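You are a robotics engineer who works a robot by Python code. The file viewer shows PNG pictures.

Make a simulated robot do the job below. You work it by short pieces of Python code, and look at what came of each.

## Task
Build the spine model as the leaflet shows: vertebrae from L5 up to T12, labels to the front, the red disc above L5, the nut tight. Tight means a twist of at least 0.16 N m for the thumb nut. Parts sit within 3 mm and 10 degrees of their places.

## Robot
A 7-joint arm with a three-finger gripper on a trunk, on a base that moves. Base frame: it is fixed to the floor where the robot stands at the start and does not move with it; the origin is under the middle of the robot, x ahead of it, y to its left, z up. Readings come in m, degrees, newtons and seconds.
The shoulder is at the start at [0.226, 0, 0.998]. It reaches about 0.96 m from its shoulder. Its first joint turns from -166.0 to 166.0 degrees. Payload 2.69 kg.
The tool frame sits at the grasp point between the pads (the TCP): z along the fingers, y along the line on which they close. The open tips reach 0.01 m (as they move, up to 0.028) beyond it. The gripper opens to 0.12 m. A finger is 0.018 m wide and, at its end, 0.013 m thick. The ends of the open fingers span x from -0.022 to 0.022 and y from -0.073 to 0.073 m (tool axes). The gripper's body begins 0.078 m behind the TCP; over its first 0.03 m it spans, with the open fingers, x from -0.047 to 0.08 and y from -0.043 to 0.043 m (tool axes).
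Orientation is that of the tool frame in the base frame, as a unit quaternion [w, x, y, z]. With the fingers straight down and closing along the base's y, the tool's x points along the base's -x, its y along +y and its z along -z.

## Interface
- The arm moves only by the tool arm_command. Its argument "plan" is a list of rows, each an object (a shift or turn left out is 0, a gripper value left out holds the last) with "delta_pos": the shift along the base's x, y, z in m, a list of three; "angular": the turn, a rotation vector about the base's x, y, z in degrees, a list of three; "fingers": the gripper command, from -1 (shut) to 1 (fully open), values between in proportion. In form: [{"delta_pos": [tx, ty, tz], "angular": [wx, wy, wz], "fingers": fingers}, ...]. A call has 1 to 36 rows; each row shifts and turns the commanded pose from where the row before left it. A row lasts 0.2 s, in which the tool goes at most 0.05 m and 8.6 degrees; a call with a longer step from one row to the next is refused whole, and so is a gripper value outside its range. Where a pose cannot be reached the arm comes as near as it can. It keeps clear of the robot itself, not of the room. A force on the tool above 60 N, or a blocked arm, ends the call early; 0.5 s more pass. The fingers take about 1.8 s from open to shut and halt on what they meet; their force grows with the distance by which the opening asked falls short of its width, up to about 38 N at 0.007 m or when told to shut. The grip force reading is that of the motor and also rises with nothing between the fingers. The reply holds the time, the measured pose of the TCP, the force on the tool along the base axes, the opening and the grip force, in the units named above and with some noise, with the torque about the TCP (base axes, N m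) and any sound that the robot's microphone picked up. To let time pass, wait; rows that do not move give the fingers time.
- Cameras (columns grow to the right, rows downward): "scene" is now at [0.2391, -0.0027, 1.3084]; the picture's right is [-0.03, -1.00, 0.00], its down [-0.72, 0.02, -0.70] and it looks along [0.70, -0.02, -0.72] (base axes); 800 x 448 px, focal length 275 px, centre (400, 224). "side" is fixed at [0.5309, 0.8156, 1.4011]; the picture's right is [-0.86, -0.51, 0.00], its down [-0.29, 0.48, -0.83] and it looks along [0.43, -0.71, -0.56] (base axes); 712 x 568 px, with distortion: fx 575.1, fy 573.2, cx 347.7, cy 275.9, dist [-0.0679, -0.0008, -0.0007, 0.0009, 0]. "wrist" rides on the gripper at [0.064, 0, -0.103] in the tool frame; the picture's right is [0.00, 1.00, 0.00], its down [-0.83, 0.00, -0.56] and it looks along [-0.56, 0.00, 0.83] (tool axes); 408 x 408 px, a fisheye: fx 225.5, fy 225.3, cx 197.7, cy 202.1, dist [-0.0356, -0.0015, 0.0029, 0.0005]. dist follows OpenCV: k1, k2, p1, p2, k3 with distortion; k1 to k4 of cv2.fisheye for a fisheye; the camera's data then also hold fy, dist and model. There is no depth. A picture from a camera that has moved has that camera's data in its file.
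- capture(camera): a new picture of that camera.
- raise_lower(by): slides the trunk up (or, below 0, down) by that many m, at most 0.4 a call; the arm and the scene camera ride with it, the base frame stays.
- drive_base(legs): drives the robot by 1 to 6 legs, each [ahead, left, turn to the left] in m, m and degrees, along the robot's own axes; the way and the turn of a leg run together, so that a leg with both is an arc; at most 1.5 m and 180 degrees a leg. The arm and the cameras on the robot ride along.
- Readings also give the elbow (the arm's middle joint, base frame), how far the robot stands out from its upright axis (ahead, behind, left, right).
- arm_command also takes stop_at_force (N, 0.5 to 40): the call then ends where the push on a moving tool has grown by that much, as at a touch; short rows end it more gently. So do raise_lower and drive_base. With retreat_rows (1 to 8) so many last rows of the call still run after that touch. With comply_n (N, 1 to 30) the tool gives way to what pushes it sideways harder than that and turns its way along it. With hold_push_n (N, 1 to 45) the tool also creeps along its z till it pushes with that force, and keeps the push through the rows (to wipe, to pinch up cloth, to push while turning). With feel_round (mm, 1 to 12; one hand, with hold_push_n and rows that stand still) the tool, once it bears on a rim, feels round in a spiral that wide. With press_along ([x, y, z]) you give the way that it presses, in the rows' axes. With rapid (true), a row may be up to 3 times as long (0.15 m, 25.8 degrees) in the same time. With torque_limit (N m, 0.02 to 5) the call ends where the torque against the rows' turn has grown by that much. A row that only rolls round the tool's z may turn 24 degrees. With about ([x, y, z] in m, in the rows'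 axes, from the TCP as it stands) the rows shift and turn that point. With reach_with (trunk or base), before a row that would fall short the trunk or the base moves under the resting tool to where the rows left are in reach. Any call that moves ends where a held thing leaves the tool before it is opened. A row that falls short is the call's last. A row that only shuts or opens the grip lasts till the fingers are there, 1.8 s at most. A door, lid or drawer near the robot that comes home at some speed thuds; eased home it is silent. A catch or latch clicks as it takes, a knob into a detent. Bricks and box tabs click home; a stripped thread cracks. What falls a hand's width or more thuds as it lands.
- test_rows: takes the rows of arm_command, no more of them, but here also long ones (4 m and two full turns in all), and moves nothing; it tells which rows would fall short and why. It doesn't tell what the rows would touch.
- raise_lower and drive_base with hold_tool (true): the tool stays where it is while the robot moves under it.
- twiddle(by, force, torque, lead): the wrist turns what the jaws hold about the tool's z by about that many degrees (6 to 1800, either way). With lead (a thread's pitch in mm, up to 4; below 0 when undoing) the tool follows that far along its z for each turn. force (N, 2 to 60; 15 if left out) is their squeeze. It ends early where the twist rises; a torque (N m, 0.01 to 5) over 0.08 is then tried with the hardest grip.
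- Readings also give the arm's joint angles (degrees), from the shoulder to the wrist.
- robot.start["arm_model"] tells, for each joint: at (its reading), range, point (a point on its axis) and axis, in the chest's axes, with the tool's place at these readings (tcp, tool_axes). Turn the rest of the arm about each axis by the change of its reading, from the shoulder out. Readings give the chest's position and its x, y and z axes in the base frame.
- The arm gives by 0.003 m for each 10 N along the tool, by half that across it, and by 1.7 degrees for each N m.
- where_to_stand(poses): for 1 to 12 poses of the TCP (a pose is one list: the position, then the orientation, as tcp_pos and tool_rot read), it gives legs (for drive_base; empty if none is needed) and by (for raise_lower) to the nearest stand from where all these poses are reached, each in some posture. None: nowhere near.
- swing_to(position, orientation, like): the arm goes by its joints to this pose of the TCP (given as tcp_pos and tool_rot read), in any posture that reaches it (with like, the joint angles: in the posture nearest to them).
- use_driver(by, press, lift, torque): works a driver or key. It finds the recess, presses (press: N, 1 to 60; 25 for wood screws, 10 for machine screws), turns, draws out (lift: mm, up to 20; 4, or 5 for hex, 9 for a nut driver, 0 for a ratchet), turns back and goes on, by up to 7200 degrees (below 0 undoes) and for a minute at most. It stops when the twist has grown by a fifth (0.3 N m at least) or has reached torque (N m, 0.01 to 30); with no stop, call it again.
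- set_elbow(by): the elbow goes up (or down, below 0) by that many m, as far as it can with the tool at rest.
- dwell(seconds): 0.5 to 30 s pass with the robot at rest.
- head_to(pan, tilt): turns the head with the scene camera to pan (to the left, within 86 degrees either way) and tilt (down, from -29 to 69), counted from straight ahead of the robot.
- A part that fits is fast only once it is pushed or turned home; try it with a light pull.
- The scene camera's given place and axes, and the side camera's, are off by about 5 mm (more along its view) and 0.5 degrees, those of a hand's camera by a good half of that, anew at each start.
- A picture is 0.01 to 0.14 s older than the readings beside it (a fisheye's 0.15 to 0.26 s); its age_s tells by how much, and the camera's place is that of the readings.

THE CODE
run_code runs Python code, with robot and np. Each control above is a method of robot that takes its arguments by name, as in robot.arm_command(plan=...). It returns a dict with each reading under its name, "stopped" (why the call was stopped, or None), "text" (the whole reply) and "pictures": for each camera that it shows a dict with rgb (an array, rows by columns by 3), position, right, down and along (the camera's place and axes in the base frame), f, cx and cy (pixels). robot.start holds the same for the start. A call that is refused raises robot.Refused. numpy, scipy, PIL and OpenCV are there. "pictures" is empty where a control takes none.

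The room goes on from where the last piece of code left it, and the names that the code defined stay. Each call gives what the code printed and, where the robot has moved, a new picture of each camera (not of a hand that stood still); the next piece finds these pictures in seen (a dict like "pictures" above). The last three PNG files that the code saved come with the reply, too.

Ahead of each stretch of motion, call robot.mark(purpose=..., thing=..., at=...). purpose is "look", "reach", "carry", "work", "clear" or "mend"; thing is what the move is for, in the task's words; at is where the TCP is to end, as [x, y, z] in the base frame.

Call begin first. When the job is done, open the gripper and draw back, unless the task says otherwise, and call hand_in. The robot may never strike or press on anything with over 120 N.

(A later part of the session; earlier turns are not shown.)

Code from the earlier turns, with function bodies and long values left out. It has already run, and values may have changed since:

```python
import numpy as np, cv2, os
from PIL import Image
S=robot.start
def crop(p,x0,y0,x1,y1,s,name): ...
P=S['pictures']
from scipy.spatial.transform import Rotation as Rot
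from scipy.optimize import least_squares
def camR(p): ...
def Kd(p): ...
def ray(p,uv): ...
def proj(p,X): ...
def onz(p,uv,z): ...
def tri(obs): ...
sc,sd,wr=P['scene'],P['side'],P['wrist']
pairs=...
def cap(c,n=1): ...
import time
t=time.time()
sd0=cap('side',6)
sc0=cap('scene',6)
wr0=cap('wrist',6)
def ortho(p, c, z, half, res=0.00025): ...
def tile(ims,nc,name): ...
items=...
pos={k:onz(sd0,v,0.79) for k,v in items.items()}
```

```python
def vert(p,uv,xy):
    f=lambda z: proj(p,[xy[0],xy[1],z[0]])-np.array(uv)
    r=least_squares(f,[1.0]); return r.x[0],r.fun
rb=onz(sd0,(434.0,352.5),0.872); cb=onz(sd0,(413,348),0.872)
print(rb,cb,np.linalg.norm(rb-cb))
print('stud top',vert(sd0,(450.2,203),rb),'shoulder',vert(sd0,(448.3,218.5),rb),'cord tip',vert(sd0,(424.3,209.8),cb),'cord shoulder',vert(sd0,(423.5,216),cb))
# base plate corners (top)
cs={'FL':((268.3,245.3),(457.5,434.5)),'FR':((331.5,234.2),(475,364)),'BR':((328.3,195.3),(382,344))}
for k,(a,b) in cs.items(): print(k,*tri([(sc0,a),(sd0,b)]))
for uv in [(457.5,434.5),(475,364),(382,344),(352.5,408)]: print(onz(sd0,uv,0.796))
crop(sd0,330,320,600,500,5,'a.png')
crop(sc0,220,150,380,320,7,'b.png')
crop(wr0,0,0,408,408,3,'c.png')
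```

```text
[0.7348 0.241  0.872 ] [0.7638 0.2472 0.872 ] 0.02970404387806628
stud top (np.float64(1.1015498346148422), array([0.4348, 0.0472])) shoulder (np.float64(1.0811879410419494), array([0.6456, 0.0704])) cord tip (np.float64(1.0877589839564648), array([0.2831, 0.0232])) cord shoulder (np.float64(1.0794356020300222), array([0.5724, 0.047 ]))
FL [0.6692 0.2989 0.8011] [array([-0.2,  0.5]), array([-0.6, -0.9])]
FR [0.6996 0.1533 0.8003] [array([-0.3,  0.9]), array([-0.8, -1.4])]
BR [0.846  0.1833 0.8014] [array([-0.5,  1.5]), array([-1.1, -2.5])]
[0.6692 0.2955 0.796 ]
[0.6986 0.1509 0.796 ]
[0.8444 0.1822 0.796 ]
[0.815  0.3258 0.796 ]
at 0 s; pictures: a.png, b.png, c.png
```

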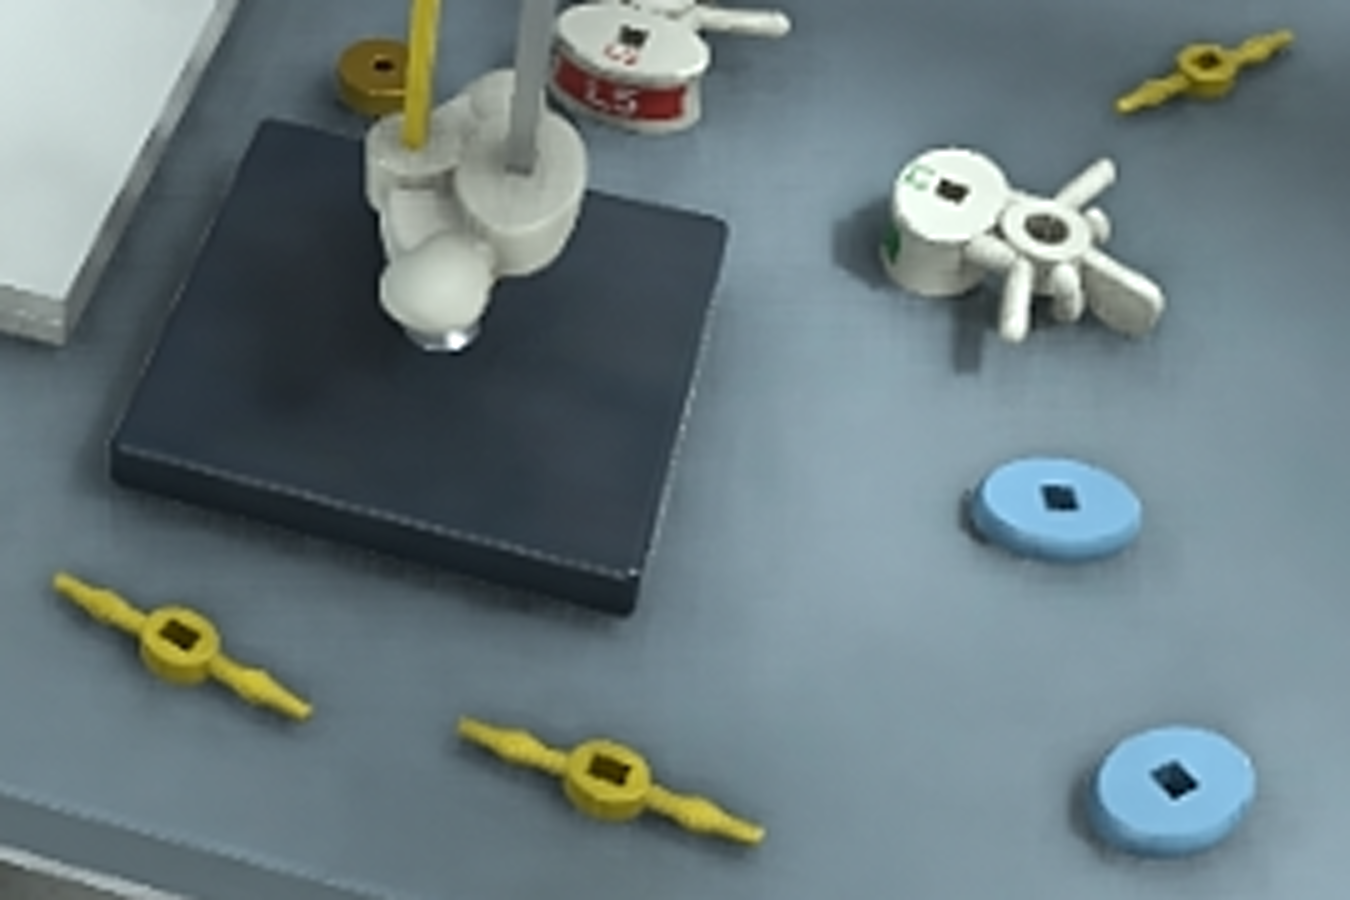

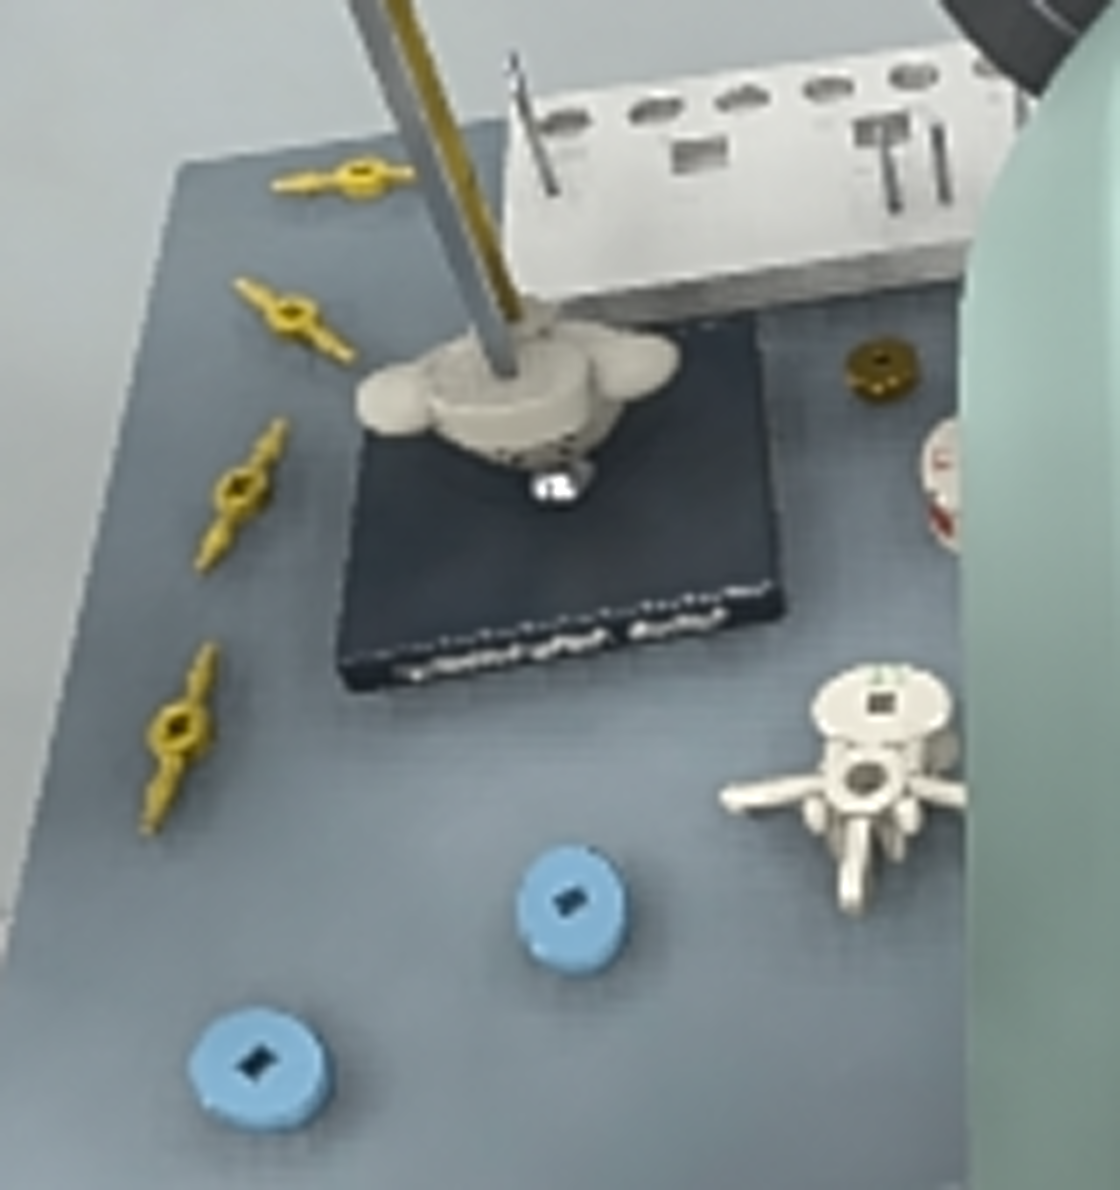

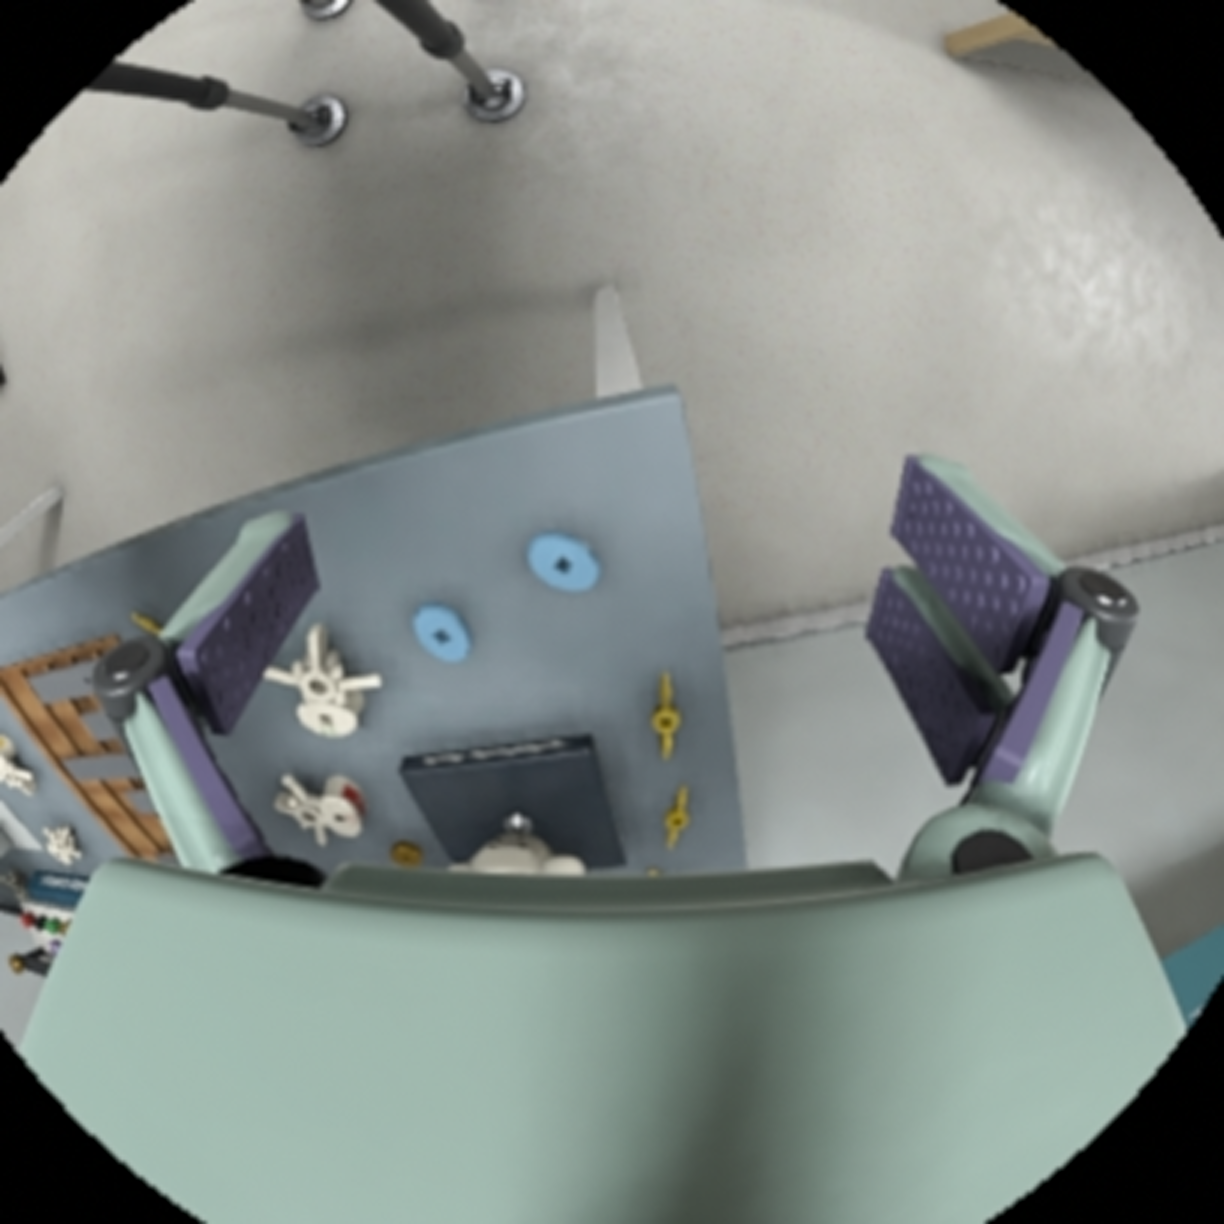

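```python
ob={'leafBL':((579,207.5),(536.5,197.5)),'leafTL':((585.5,89),(490.5,76)),'leafTR':((717,73.5),(504.5,46)),'leafBR':((698,183),(542.5,138)),'blueR':((410,62),(297,140)),'redL':((441,65),(313,110)),'redR':((541,60),(366,78)),'panelFL':((486,167),(426,210)),'knobL':((501.5,114.5),(421,139)),'knobR':((562.5,106.5),(438,112)),'panelTopL':((474.5,106),(365,147)),'tabFR':((768,218),(597,142))}
for k,(a,b) in ob.items(): print(k,*tri([(sc0,a),(sd0,b)]))
print('wall-floor (wrist)',onz(wr0,(245,213),0),onz(wr0,(400,180),0))
print('wall-floor (scene)',onz(sc0,(215,292),0),onz(sc0,(185,297),0))
print('leg foot',onz(wr0,(201.5,97),0),onz(sc0,(321,418),0),onz(sc0,(598,332),0), onz(wr0,(19,165),0))
print('feet',onz(wr0,(165,32),0),onz(wr0,(107,40),0),onz(wr0,(109,0),0))
AM=S['arm_model']
Q0=np.array(AM['at']);JP=np.array(AM['point']);JA=np.array(AM['axis']);JA/=np.linalg.norm(JA,axis=1)[:,None];JR=np.array(AM['range'])
T0=np.array(AM['tcp']);R0=np.array(AM['tool_axes']).T
def fk(q):
    R=np.eye(3);t=np.zeros(3);pts=[]
    for i in range(7):
        pts.append(R@JP[i]+t)
        Ri=Rot.from_rotvec(JA[i]*np.radians(q[i]-Q0[i])).as_matrix()
        t=R@(JP[i]-Ri@JP[i])+t;R=R@Ri
    return R@T0+t,R@R0,np.array(pts)
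print(fk(np.zeros(7)))
for ps in ([[0.966,0.36,0.81,0,-0.7,0.7,0]],[[1.153,-0.658,0.82,0,0,1,0]]):
    print(robot.where_to_stand(poses=ps)['text'])
```

```text
leafBL [ 0.7874 -0.5185  0.7845] [array([-1. ,  2.3]), array([-0.7, -2.6])]
leafTL [ 0.927  -0.477   1.0601] [array([ 0.6, -1.3]), array([0. , 1.3])]
leafTR [ 1.0243 -0.8886  1.0516] [array([-2. ,  2.5]), array([ 0.2, -2.3])]
leafBR [ 0.881  -0.9305  0.7893] [array([-1.3,  1.8]), array([-0.3, -1.9])]
blueR [ 1.167  -0.0563  1.0276] [array([-2.3,  9.6]), array([ -1.3, -13.8])]
redL [ 1.1982 -0.1619  1.0308] [array([-0.4,  1.9]), array([-0.3, -2.6])]
redR [ 1.2668 -0.5103  1.0164] [array([-1.7,  4.1]), array([-0.1, -4.9])]
panelFL [ 0.9895 -0.3075  0.7877] [array([-0.6,  1.6]), array([-0.6, -2.2])]
knobL [ 1.0218 -0.3253  0.9487] [array([-0.6,  1.7]), array([-0.3, -2.2])]
knobR [ 1.0672 -0.5266  0.9489] [array([-1. ,  2.2]), array([-0.2, -2.6])]
panelTopL [ 1.1364 -0.275   0.9251] [array([-0.6,  2. ]), array([-0.4, -2.7])]
tabFR [ 0.7321 -1.0086  0.7828] [array([-1.7,  2.2]), array([-0.3, -2.2])]
wall-floor (wrist) [1.163  0.6045 0.    ] [0.8584 1.9488 0.    ]
wall-floor (scene) [1.0344 0.9621 0.    ] [1.0094 1.1074 0.    ]
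leg foot [0.4631 0.3216 0.    ] [0.4554 0.3015 0.    ] [ 0.7565 -0.9708  0.    ] [ 0.7711 -0.9583  0.    ]
feet [0.1151 0.1473 0.    ] [ 0.1153 -0.1483  0.    ] [-0.1268 -0.1404  0.    ]
(array([ 0.1001,  0.    , -0.9553]), array([[-1.    ,  0.0001,  0.    ],
       [ 0.0001,  1.    ,  0.    ],
       [-0.    ,  0.    , -1.    ]]), array([[ 0.1   ,  0.    ,  0.1   ],
       [ 0.1   ,  0.    ,  0.    ],
       [ 0.1   , -0.    , -0.1081],
       [ 0.1354,  0.    , -0.36  ],
       [ 0.1001,  0.    , -0.4752],
       [ 0.1001, -0.    , -0.7199],
       [ 0.1001,  0.    , -0.7899]]))
legs: [[0.3, 0.0, 0.0]]
by: 0.0
legs: [[0.45, -0.45, 0.0]]
by: 0.0
at 0 s; pictures: scene, wrist, side
```

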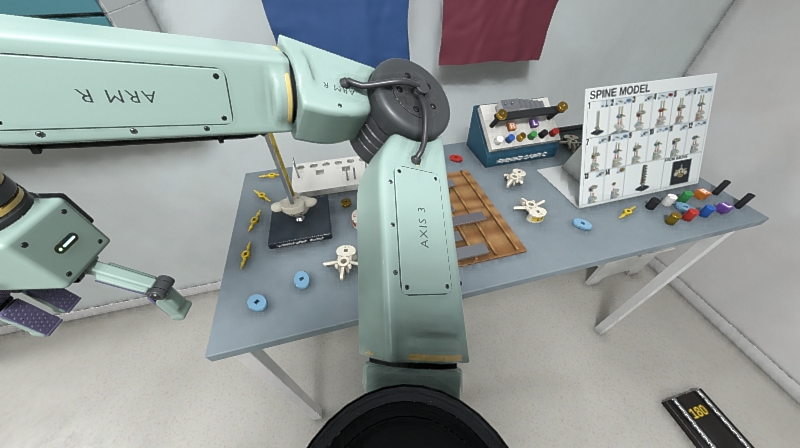

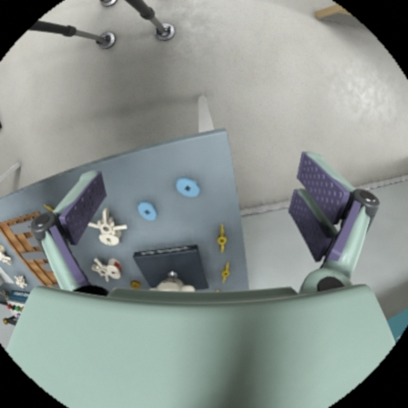

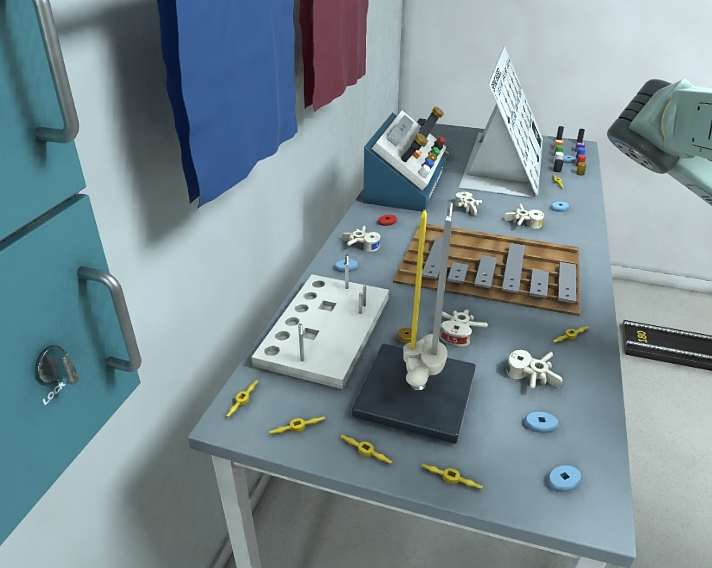

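```python
for i in range(4):
    r=robot.capture(camera='wrist'); print({k:v for k,v in r.items() if k not in('pictures','text')})
print(r['text'])
def Rq(q): return Rot.from_quat([q[1],q[2],q[3],q[0]]).as_matrix()
RD=np.diag([-1.,1,-1])
def Rpsi(psi): return Rot.from_euler('z',psi,degrees=True).as_matrix()@RD
def psi_of(R): return np.degrees(np.arctan2(-R[1,0],-R[0,0]))
def quat(R):
    q=Rot.from_matrix(R).as_quat(); return [q[3],q[0],q[1],q[2]]
crop(sc0,0,150,220,350,5,'a.png')
crop(wr0,20,130,408,320,3,'b.png')
```

```text
{'stopped': None, 'taken': ''}
{'stopped': None, 'taken': ''}
{'stopped': None, 'taken': ''}
{'stopped': None, 'taken': ''}
taken
at 0 s; pictures: a.png, b.png
```

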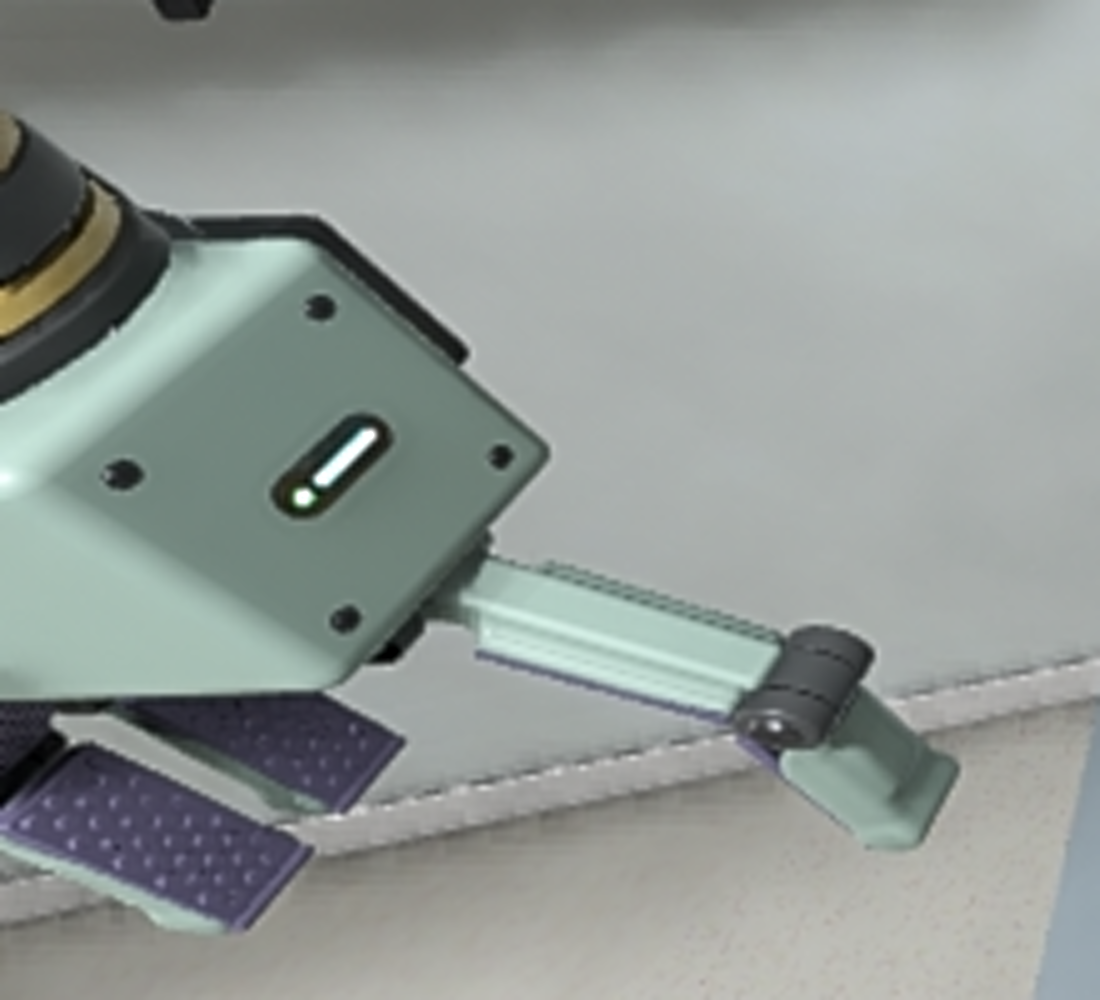

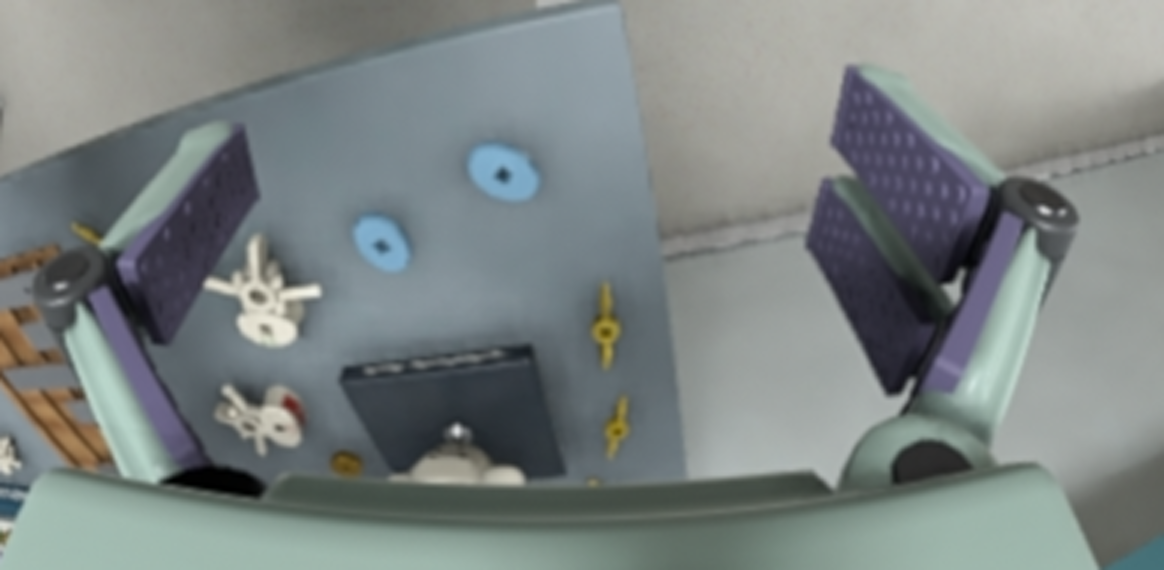

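```python
Rt=Rq(S['tool_rot']); pt=np.array(S['tcp_pos'])
Rc_t=Rt.T@camR(wr0); pc_t=Rt.T@(wr0['position']-pt)
print(Rc_t,pc_t)
def un(X,Y,x0,y0,s): return np.array([(X+.5)/s-.5+x0,(Y+.5)/s-.5+y0])
pads=[((.009,-.06,.01),(243,127)),((-.009,-.06,.01),(260,197)),((.022,.06,.01),(847,67)),((.004,.06,.01),(831,135)),((-.004,.06,.01),(822,181)),((-.022,.06,.01),(807,238))]
wt=dict(wr0); 
def setcam(p,pos,R):
    q=dict(p); q['position']=np.array(pos); q['right'],q['down'],q['along']=R.T; return q
wt=setcam(wr0,pc_t,Rc_t)
wn=setcam(wr0,[.064,0,-.103],Rot.from_euler('y',-np.degrees(np.arctan2(.5552,.8317)),degrees=True).as_matrix()@np.array([[0,-1,0],[1,0,0],[0,0,1.]]))
for X,uv in pads: print(X,un(*uv,20,130,3),proj(wt,X),proj(wn,X))
def onplane(p,uv,n,d):
    v=ray(p,uv); n=np.array(n,float); return p['position']+v*(d-n@p['position'])/(n@v)
for nm,uv,x in [('knuckleR',(1042,205),.024),('baseR',(930,465),.026),('knuckleL',(68,273),.011),('baseL',(212,490),.013),('padbackR',(985,195),.022),('padbackL',(120,262),.009)]:
    print(nm,onplane(wn,un(*uv,20,130,3),[1,0,0],x))
crop(wr0,270,140,340,230,12,'a.png');crop(wr0,55,155,125,245,12,'b.png')
```

```text
[[ 0.0016 -0.8317 -0.5552]
 [ 1.      0.0018  0.0003]
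 [ 0.0007 -0.5552  0.8317]] [ 0.0645 -0.0021 -0.1046]
(0.009, -0.06, 0.01) [100.6667 172.    ] [101.8103 173.0518] [ 97.7419 173.8131]
(-0.009, -0.06, 0.01) [106.3333 195.3333] [107.4472 198.0625] [103.6904 198.9323]
(0.022, 0.06, 0.01) [302. 152.] [303.5534 154.1224] [301.7382 153.927 ]
(0.004, 0.06, 0.01) [296.6667 174.6667] [297.8123 180.8332] [296.0275 181.0835]
(-0.004, 0.06, 0.01) [293.6667 190.    ] [295.1504 191.8359] [293.3785 192.2505]
(-0.022, 0.06, 0.01) [288.6667 209.    ] [289.1151 214.5161] [287.3765 215.224 ]
knuckleR [ 0.024   0.0719 -0.0399]
baseR [ 0.026   0.0294 -0.0792]
knuckleL [ 0.011  -0.0702 -0.0387]
baseL [ 0.013  -0.0301 -0.0725]
padbackR [ 0.022   0.0648 -0.0343]
padbackL [ 0.009  -0.0636 -0.033 ]
at 0 s; pictures: a.png, b.png
```

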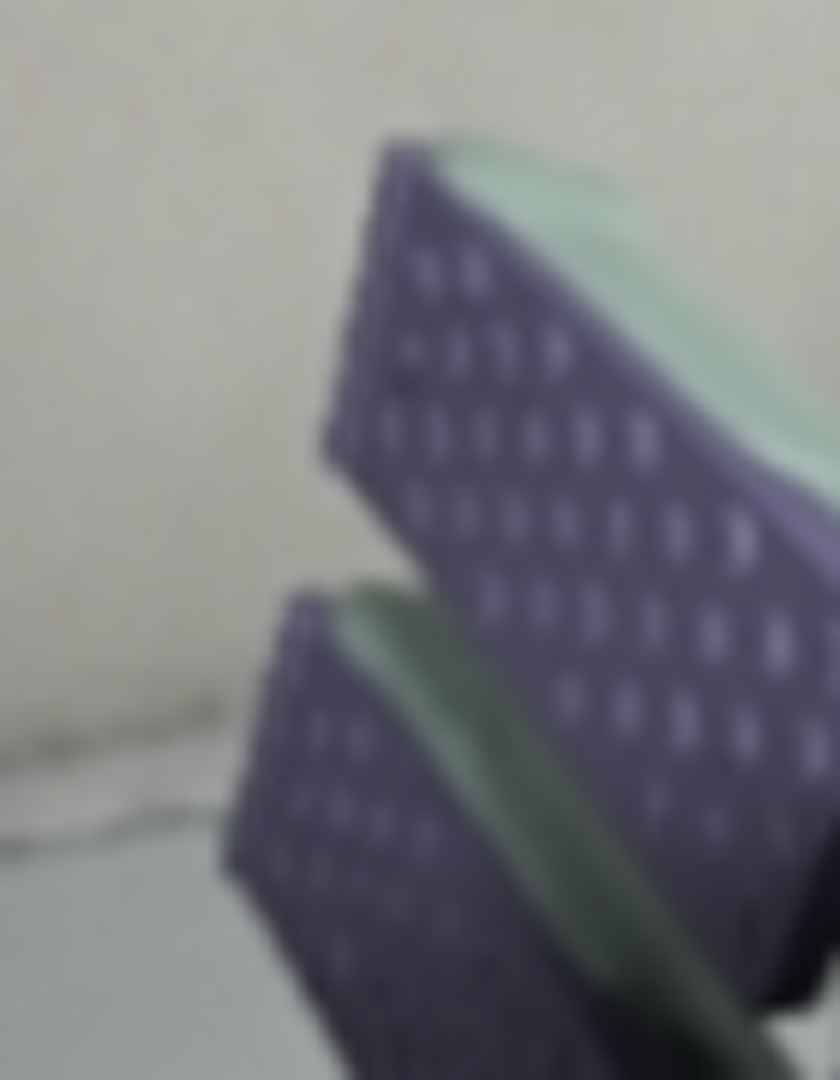

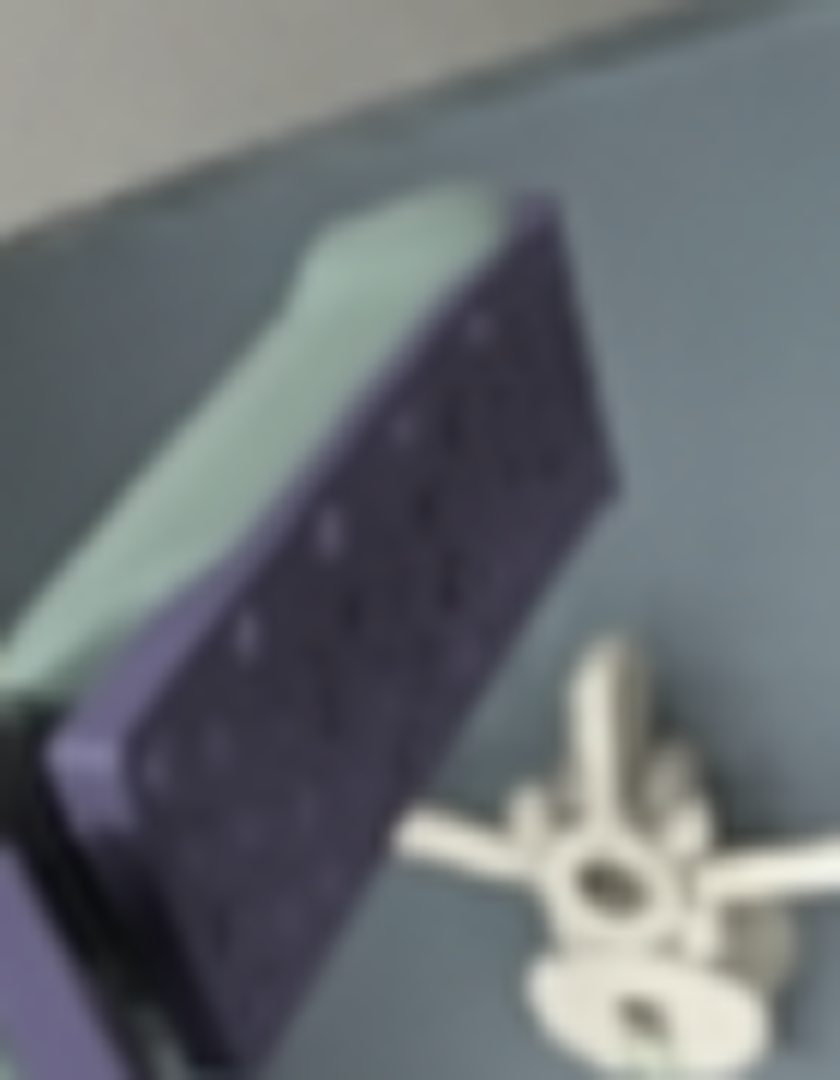

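```python
ST={'last':S,'cmd_p':np.array(S['tcp_pos']),'cmd_R':Rq(S['tool_rot']),'w':0.12}
LOG=[]
def fw(w): return float(np.clip(w/0.06-1,-1,1))
def brief(r):
    R=Rq(r['tool_rot'])
    print('t',r['time'],'tcp',r['tcp_pos'],'psi %.2f'%psi_of(R),'tilt',np.round(np.degrees(R[:2,2]),2),'F',r['wrist_force'],'M',r['moment'],'w',r['width'],'gf',r['gripper_force'],'stopped',r['stopped'])
    print('   q',r['joint angles'],'elbow',r['elbow'],'base',r['robot x, y, heading'],'chestz',r['chest position'][2])
    known=('time','tcp_pos','tool_rot','wrist_force','moment','width','gripper_force','joint angles','elbow','trunk travel','robot x','stands out','chest','head pan')
    ex=[l for l in r['text'].split('\n') if not l.startswith(known)]
    if ex: print('   ',ex)
def sync(r):
    ST['cmd_p']=np.array(r['tcp_pos']); ST['cmd_R']=Rq(r['tool_rot'])
def send(rows,quiet=False,**kw):
    r=robot.arm_command(plan=rows,**kw); ST['last']=r; LOG.append(r)
    for w in rows:
        ST['cmd_p']=ST['cmd_p']+np.array(w.get('delta_pos',[0,0,0])); ST['cmd_R']=Rot.from_rotvec(w.get('angular',[0,0,0]),degrees=True).as_matrix()@ST['cmd_R']
        if 'fingers' in w: ST['w']=(w['fingers']+1)*.06
    if r['stopped'] or kw.get('hold_push_n') or kw.get('comply_n'): sync(r)
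    if not quiet: brief(r); print('   cmd',ST['cmd_p'],'%.2f'%psi_of(ST['cmd_R']))
    return r
def mkpath(wps,v=0.04,wv=8.0,blend=0.04,p0=None,R0_=None,w0=None,acc=0.014):
    """wps: list of (pos, psi(unwrapped or None), width or None)"""
    p0=ST['cmd_p'] if p0 is None else np.array(p0); Rs=ST['cmd_R'] if R0_ is None else R0_
    ps0=psi_of(Rs); w0=ST['w'] if w0 is None else w0
    W=[np.r_[p0,0.,w0]]; cur=ps0
    for p,ps,w in wps:
        d=0 if ps is None else ((ps-cur+180)%360-180 if not isinstance(ps,tuple) else ps[0])
        cur+=d; W.append(np.r_[p,cur-ps0,W[-1][4] if w is None else w])
    W=np.array(W); pts=[W[0]]
    for i in range(1,len(W)-1):
        a,b,c=W[i-1],W[i],W[i+1]; la=max(np.linalg.norm((b-a)[:3]),1e-6); lc=max(np.linalg.norm((c-b)[:3]),1e-6)
        A=b+(a-b)*min(blend/la,.5); C=b+(c-b)*min(blend/lc,.5)
        for t in np.linspace(0,1,12): pts.append((1-t)**2*A+2*t*(1-t)*b+t*t*C)
    pts.append(W[-1]); pts=np.array(pts); d=np.diff(pts,axis=0)
    cost=np.maximum(np.maximum(np.linalg.norm(d[:,:3],axis=1)/v,np.abs(d[:,3])/wv),np.abs(d[:,4])/0.03)+1e-9
    s=np.r_[0,np.cumsum(cost)]; L=s[-1]; a=min(acc/v,1.)
    n=1
    while True:
        k=np.arange(1,n+1); prof=np.minimum(np.minimum(k*a,(n+1-k)*a),1.)
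        if prof.sum()>=L: break
        n+=1
    ss=np.r_[0,np.cumsum(prof)]*L/prof.sum()
    Q=np.array([np.interp(ss,s,pts[:,j]) for j in range(5)]).T
    err=Rot.from_matrix(Rpsi(ps0)@Rs.T).as_rotvec()
    rows=[];Rp=Rs
    for i in range(1,n+1):
        Rn=Rot.from_euler('z',Q[i,3],degrees=True).as_matrix()@Rot.from_rotvec(err*ss[i]/L).as_matrix()@Rs
        row={'delta_pos':[float(x) for x in Q[i,:3]-Q[i-1,:3]],'angular':[float(x) for x in Rot.from_matrix(Rn@Rp.T).as_rotvec(degrees=True)]}
        if abs(W[:,4]-w0).max()>1e-6: row['fingers']=fw(Q[i,4])
        rows.append(row);Rp=Rn
    return rows
def go(wps,test=False,still=0,kw={},**k):
    rows=mkpath(wps,**k)+[{'delta_pos':[0,0,0]} for i in range(still)]
    if test: print(len(rows),robot.test_rows(plan=rows[:36])['text']); return
    for i in range(0,len(rows),36):
        r=send(rows[i:i+36],**kw)
        if r['stopped']: break
    return r
def hd(a): return np.array([np.cos(np.radians(a)),np.sin(np.radians(a)),0])
tgt=np.array([0.653,0.354,0.865])+0.030*hd(4.8)
wps=[([0.60,0.355,0.95],4.8,0.05),(tgt,4.8,0.034)]
go(wps,test=True)
robot.mark(purpose='reach',thing='nerve',at=[float(x) for x in tgt])
r=go(wps,blend=0.08)
print(r['pictures'].keys())
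```

```text
11 every row is in reach
t 2.9 tcp [0.6825, 0.3553, 0.8655] psi 4.70 tilt [-0.11 -0.23] F [-0.6, -0.5, 0.2] M [0.02, 0.06, 0.02] w 0.034 gf 0.0 stopped None
   q [3.9, 98.6, -84.6, 82.4, -82.1, 96.7, -105.4] elbow [0.5839, 0.0098, 1.0548] base [-0.0007, 0.0015, -0.0] chestz 0.9997
    ["joints allow a turn about the tool's z of: [280.0, -60.0]"]
   cmd [0.6829 0.3565 0.865 ] 4.80
dict_keys([])
at 3 s; pictures: scene, wrist, side
```

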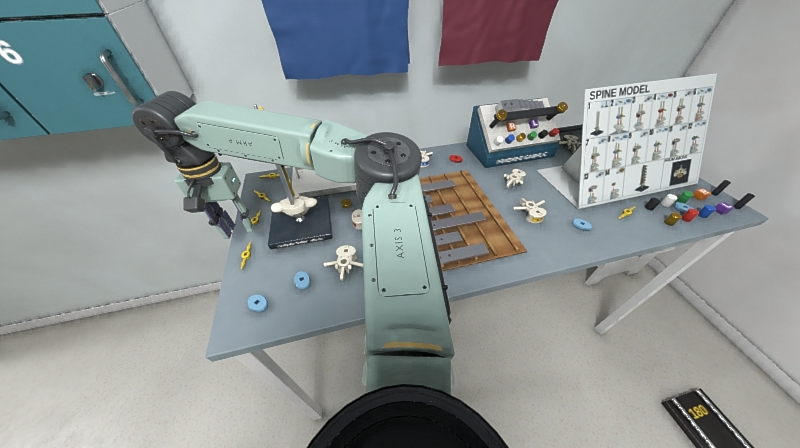

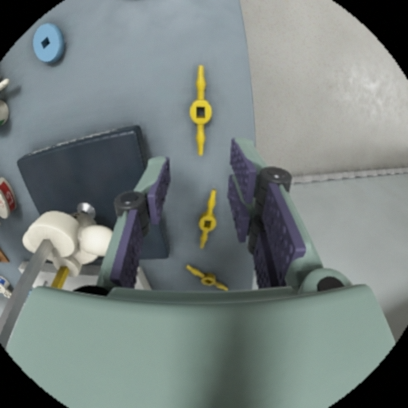

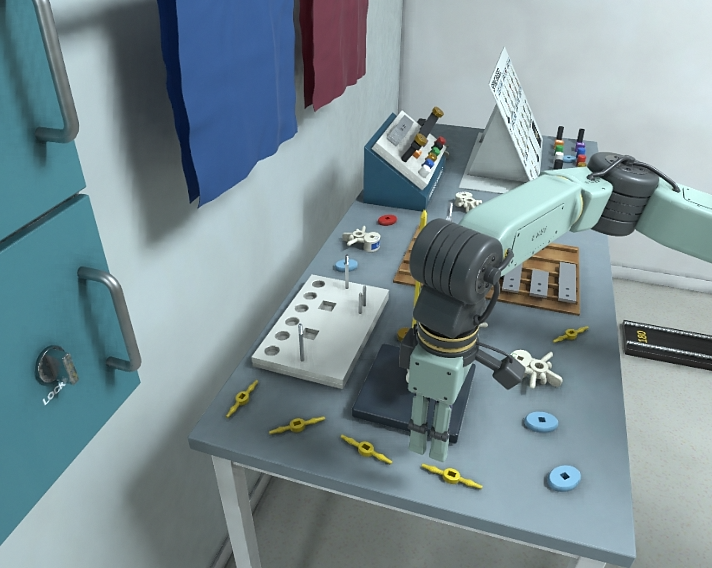

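```python
wr1=cap('wrist',4); sd1=cap('side',3); sc1=cap('scene',3)
print(np.array(wr1['all']),seen['wrist']['position'],sc1['position'],sc1['along'])
r1=ST['last']; Rt=Rq(r1['tool_rot']); print(Rt.T@(wr1['position']-r1['tcp_pos']),Rt.T@camR(wr1))
def jac(q):
    p,R,_=fk(q); J=np.zeros((6,7))
    for i in range(7):
        d=q.copy(); d[i]+=0.01; p2,R2,_=fk(d)
        J[:3,i]=(p2-p)/np.radians(.01); J[3:,i]=Rot.from_matrix(R2@R.T).as_rotvec()/np.radians(.01)
    return J
def track(q,p,R,n=6,bias=None):
    q=np.array(q,float)
    for i in range(n):
        pp,RR,_=fk(q); e=np.r_[p-pp,Rot.from_matrix(R@RR.T).as_rotvec()]; J=jac(q)
        Ji=J.T@np.linalg.inv(J@J.T+1e-6*np.eye(6)); dq=Ji@e
        if bias is not None and i==0: dq+=(np.eye(7)-Ji@J)@bias(q)
        q+=np.degrees(dq)
    return q
ch=np.array(S['chest position'])
rows=mkpath(wps,p0=S['tcp_pos'],R0_=Rq(S['tool_rot']),w0=.12,blend=.08)
q=Q0.copy();p=np.array(S['tcp_pos']);R=Rq(S['tool_rot'])
for w in rows:
    for k in range(3):
        p=p+np.array(w['delta_pos'])/3;R=Rot.from_rotvec(np.array(w['angular'])/3,degrees=True).as_matrix()@R;q=track(q,p-ch,R,2)
print(q,fk(q)[2][3]+ch)
print(fk(np.array(r1['joint angles']))[0]+r1['chest position'],r1['chest position'])
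crop(wr1,150,50,290,260,6,'a.png'); crop(sd1,380,200,560,500,4,'b.png')
Image.fromarray(ortho(wr1,[0.653,0.354],0.787,0.05,0.0001)).save('c.png')
```

```text
[[0.6192 0.3515 0.9695]
 [0.6192 0.3515 0.9695]
 [0.6192 0.3515 0.9695]
 [0.6192 0.3515 0.9695]] [0.6192 0.3515 0.9695] [ 0.2391 -0.0027  1.3095] [ 0.6965 -0.0223 -0.7172]
[ 0.0636  0.001  -0.1039] [[ 0.0055 -0.8311 -0.556 ]
 [ 1.      0.0029  0.0057]
 [-0.0031 -0.5561  0.8311]]
[   3.5742   96.1223  -81.7628   82.4439  -84.9447   98.9354 -105.1012] [0.5848 0.0134 1.0415]
[0.6821 0.3545 0.8666] [0.125, 0.0001, 0.9997]
at 3 s; pictures: a.png, b.png, c.png
```

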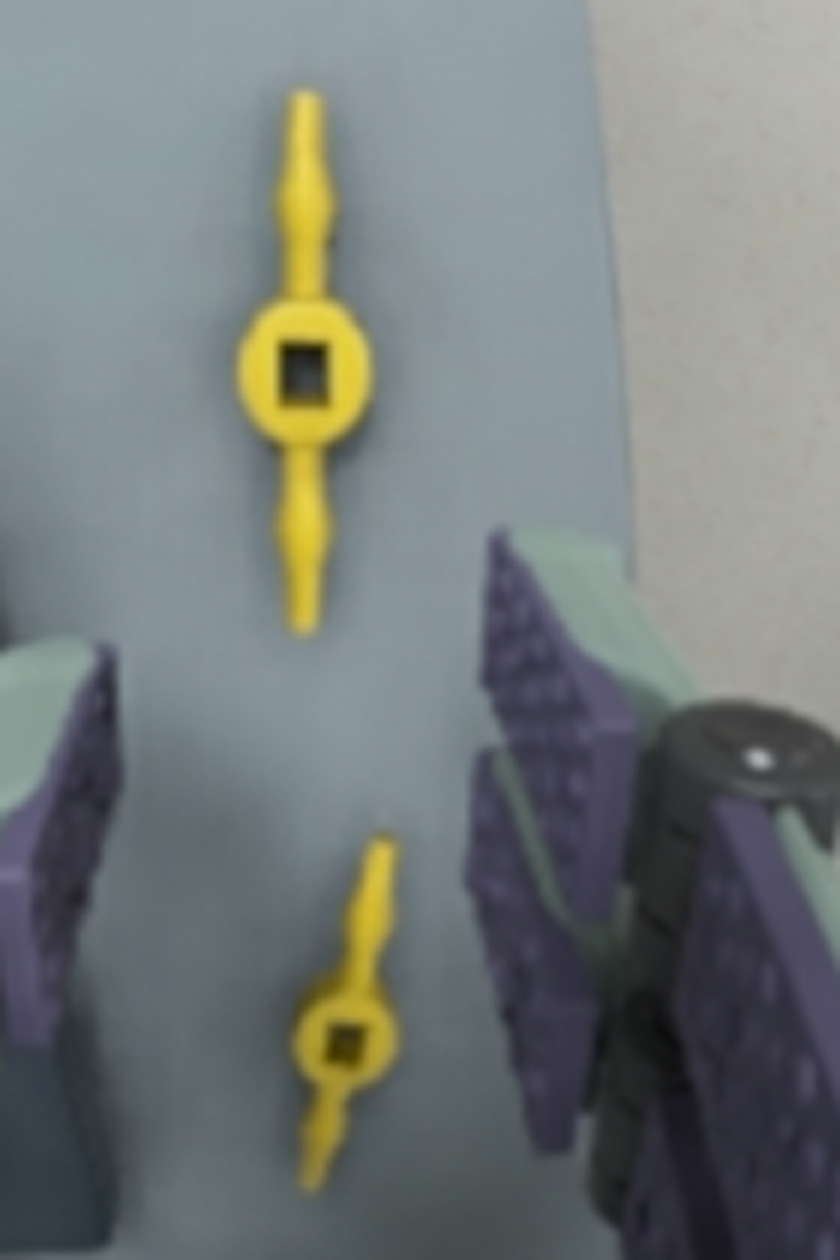

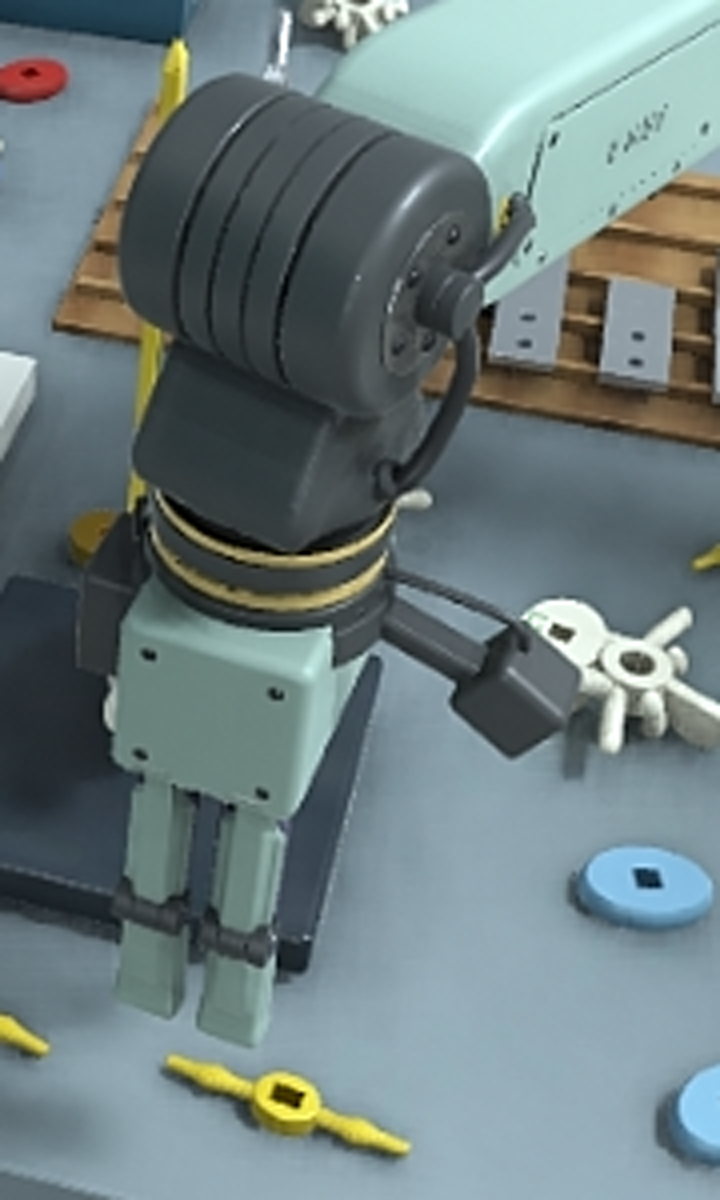

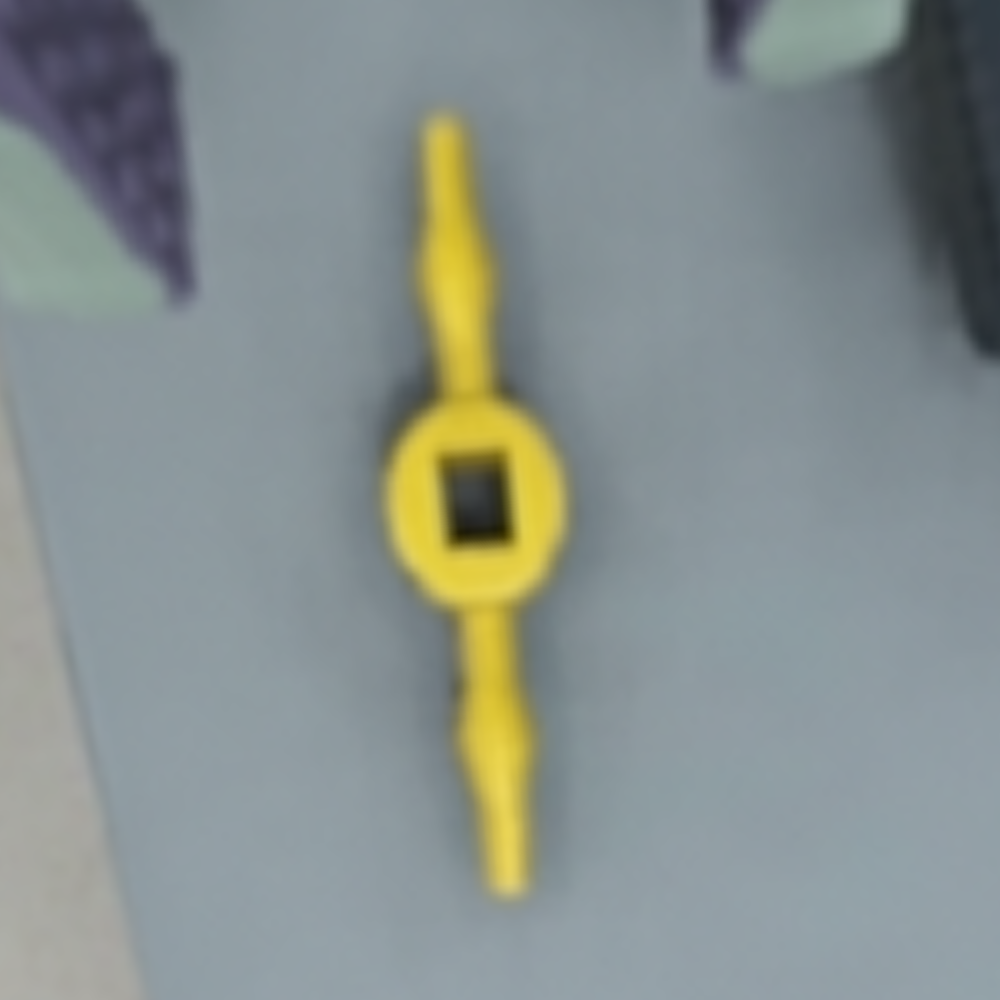

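```python
crop(wr1,215,130,265,210,14,'a.png');crop(wr1,135,140,185,220,14,'b.png')
def ztip(w,L=0.057): return 0.010+np.sqrt(L*L-(w/2-0.019)**2)-np.sqrt(L*L-0.041**2)
padobs=[((.022,.06,.01),un(388,140,270,140,12)),((.004,.06,.01),un(322,450,270,140,12)),((-.004,.06,.01),un(290,590,270,140,12)),((-.022,.06,.01),un(222,865,270,140,12)),((.009,-.06,.01),un(555,190,55,155,12)),((-.009,-.06,.01),un(622,490,55,155,12))]
z=ztip(.034)
padobs+=[((.009,-.017,z),un(113,647,150,50,6)),((-.009,-.017,z),un(124,785,150,50,6)),((.022,.017,z),un(492,528,150,50,6)),((.004,.017,z),un(479,685,150,50,6)),((-.004,.017,z),un(478,750,150,50,6)),((-.022,.017,z),un(465,880,150,50,6))]
Rn=camR(wn)
def camt(x): return setcam(wr0,np.array([.064,0,-.103])+x[:3],Rot.from_rotvec(x[3:6]).as_matrix()@Rn)
def f(x):
    c=camt(x); return np.r_[np.concatenate([(proj(c,X)-uv)/.7 for X,uv in padobs]),x[:3]/.002,x[3:6]/np.radians(.3)]
rr=least_squares(f,np.zeros(6)); print(rr.x[:3],np.degrees(rr.x[3:])); print((rr.fun[:24]*.7).reshape(-1,2).T)
# static points
def darkc(p,uv,r=4,ch=1):
    im=p['rgbf'][...,ch]; u,v=uv
    for it in range(5):
        x0,y0=int(round(u))-r-2,int(round(v))-r-2; a=im[y0:y0+2*r+5,x0:x0+2*r+5]; yy,xx=np.mgrid[y0:y0+2*r+5,x0:x0+2*r+5]
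        d=np.hypot(xx-u,yy-v); m=np.clip(r+.5-d,0,1); bg=np.percentile(a[d<=r+.5],85); w=np.clip(bg-a-0.15*(bg-a[d<=r].min()),0,None)*m
        u,v=(w*xx).sum()/w.sum(),(w*yy).sum()/w.sum()
    return np.array([u,v])
o={'n1':[(wr0,(221.5,240),2),(wr1,(200.5,112),7),(sd0,(452,473.5),5),(sc0,(245.5,254.5),3)],'n2':[(wr0,(225.5,273),2),(wr1,(207,223.5),5),(sd0,(366,446.5),5),(sc0,(254,219.5),3)],'disc2':[(wr0,(146.5,211.5),4),(wr1,(45,42),7),(sd0,(541.5,419),6),(sc0,(301,278.5),4)]}
for k,v in o.items():
    ob=[(p,darkc(p,uv,r)) for p,uv,r in v]
    print(k,*tri(ob)); print('  ',[onz(p,uv,0.79)[:2] for p,uv in ob])
```

```text
[-0.0009 -0.0018 -0.0015] [-0.1038 -0.299  -0.0513]
[[ 1.3595  1.1871  1.2142  0.8812 -0.3491 -0.2175  4.7323  4.2335 -3.5129 -2.9059 -3.4683 -2.9667]
 [-0.4808  0.6239  0.0683  0.0758 -0.1571  0.0575 -1.088   0.7571 -0.5248 -0.1953 -0.0095  1.2414]]
n1 [0.6534 0.3539 0.7886] [array([0.2, 1.2]), array([-2.9,  1. ]), array([-0.3,  0.5]), array([-0.7,  1.4])]
   [array([0.6485, 0.3531]), array([0.6522, 0.3561]), array([0.6531, 0.3541]), array([0.6565, 0.3527])]
n2 [0.7695 0.3709 0.7854] [array([-0.5,  0.7]), array([-3.3,  1.2]), array([-0.8,  1.4]), array([-1.3,  1. ])]
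   [array([0.7608, 0.3711]), array([0.7639, 0.3736]), array([0.768 , 0.3717]), array([0.7684, 0.3653])]
disc2 [0.5802 0.2065 0.7878] [array([-0.3,  0.9]), array([-3.3,  1. ]), array([-1.5,  1.3]), array([-0.8,  1.6])]
   [array([0.5763, 0.2079]), array([0.5807, 0.2124]), array([0.5788, 0.2053]), array([0.5827, 0.2048])]
at 3 s; pictures: a.png, b.png
```

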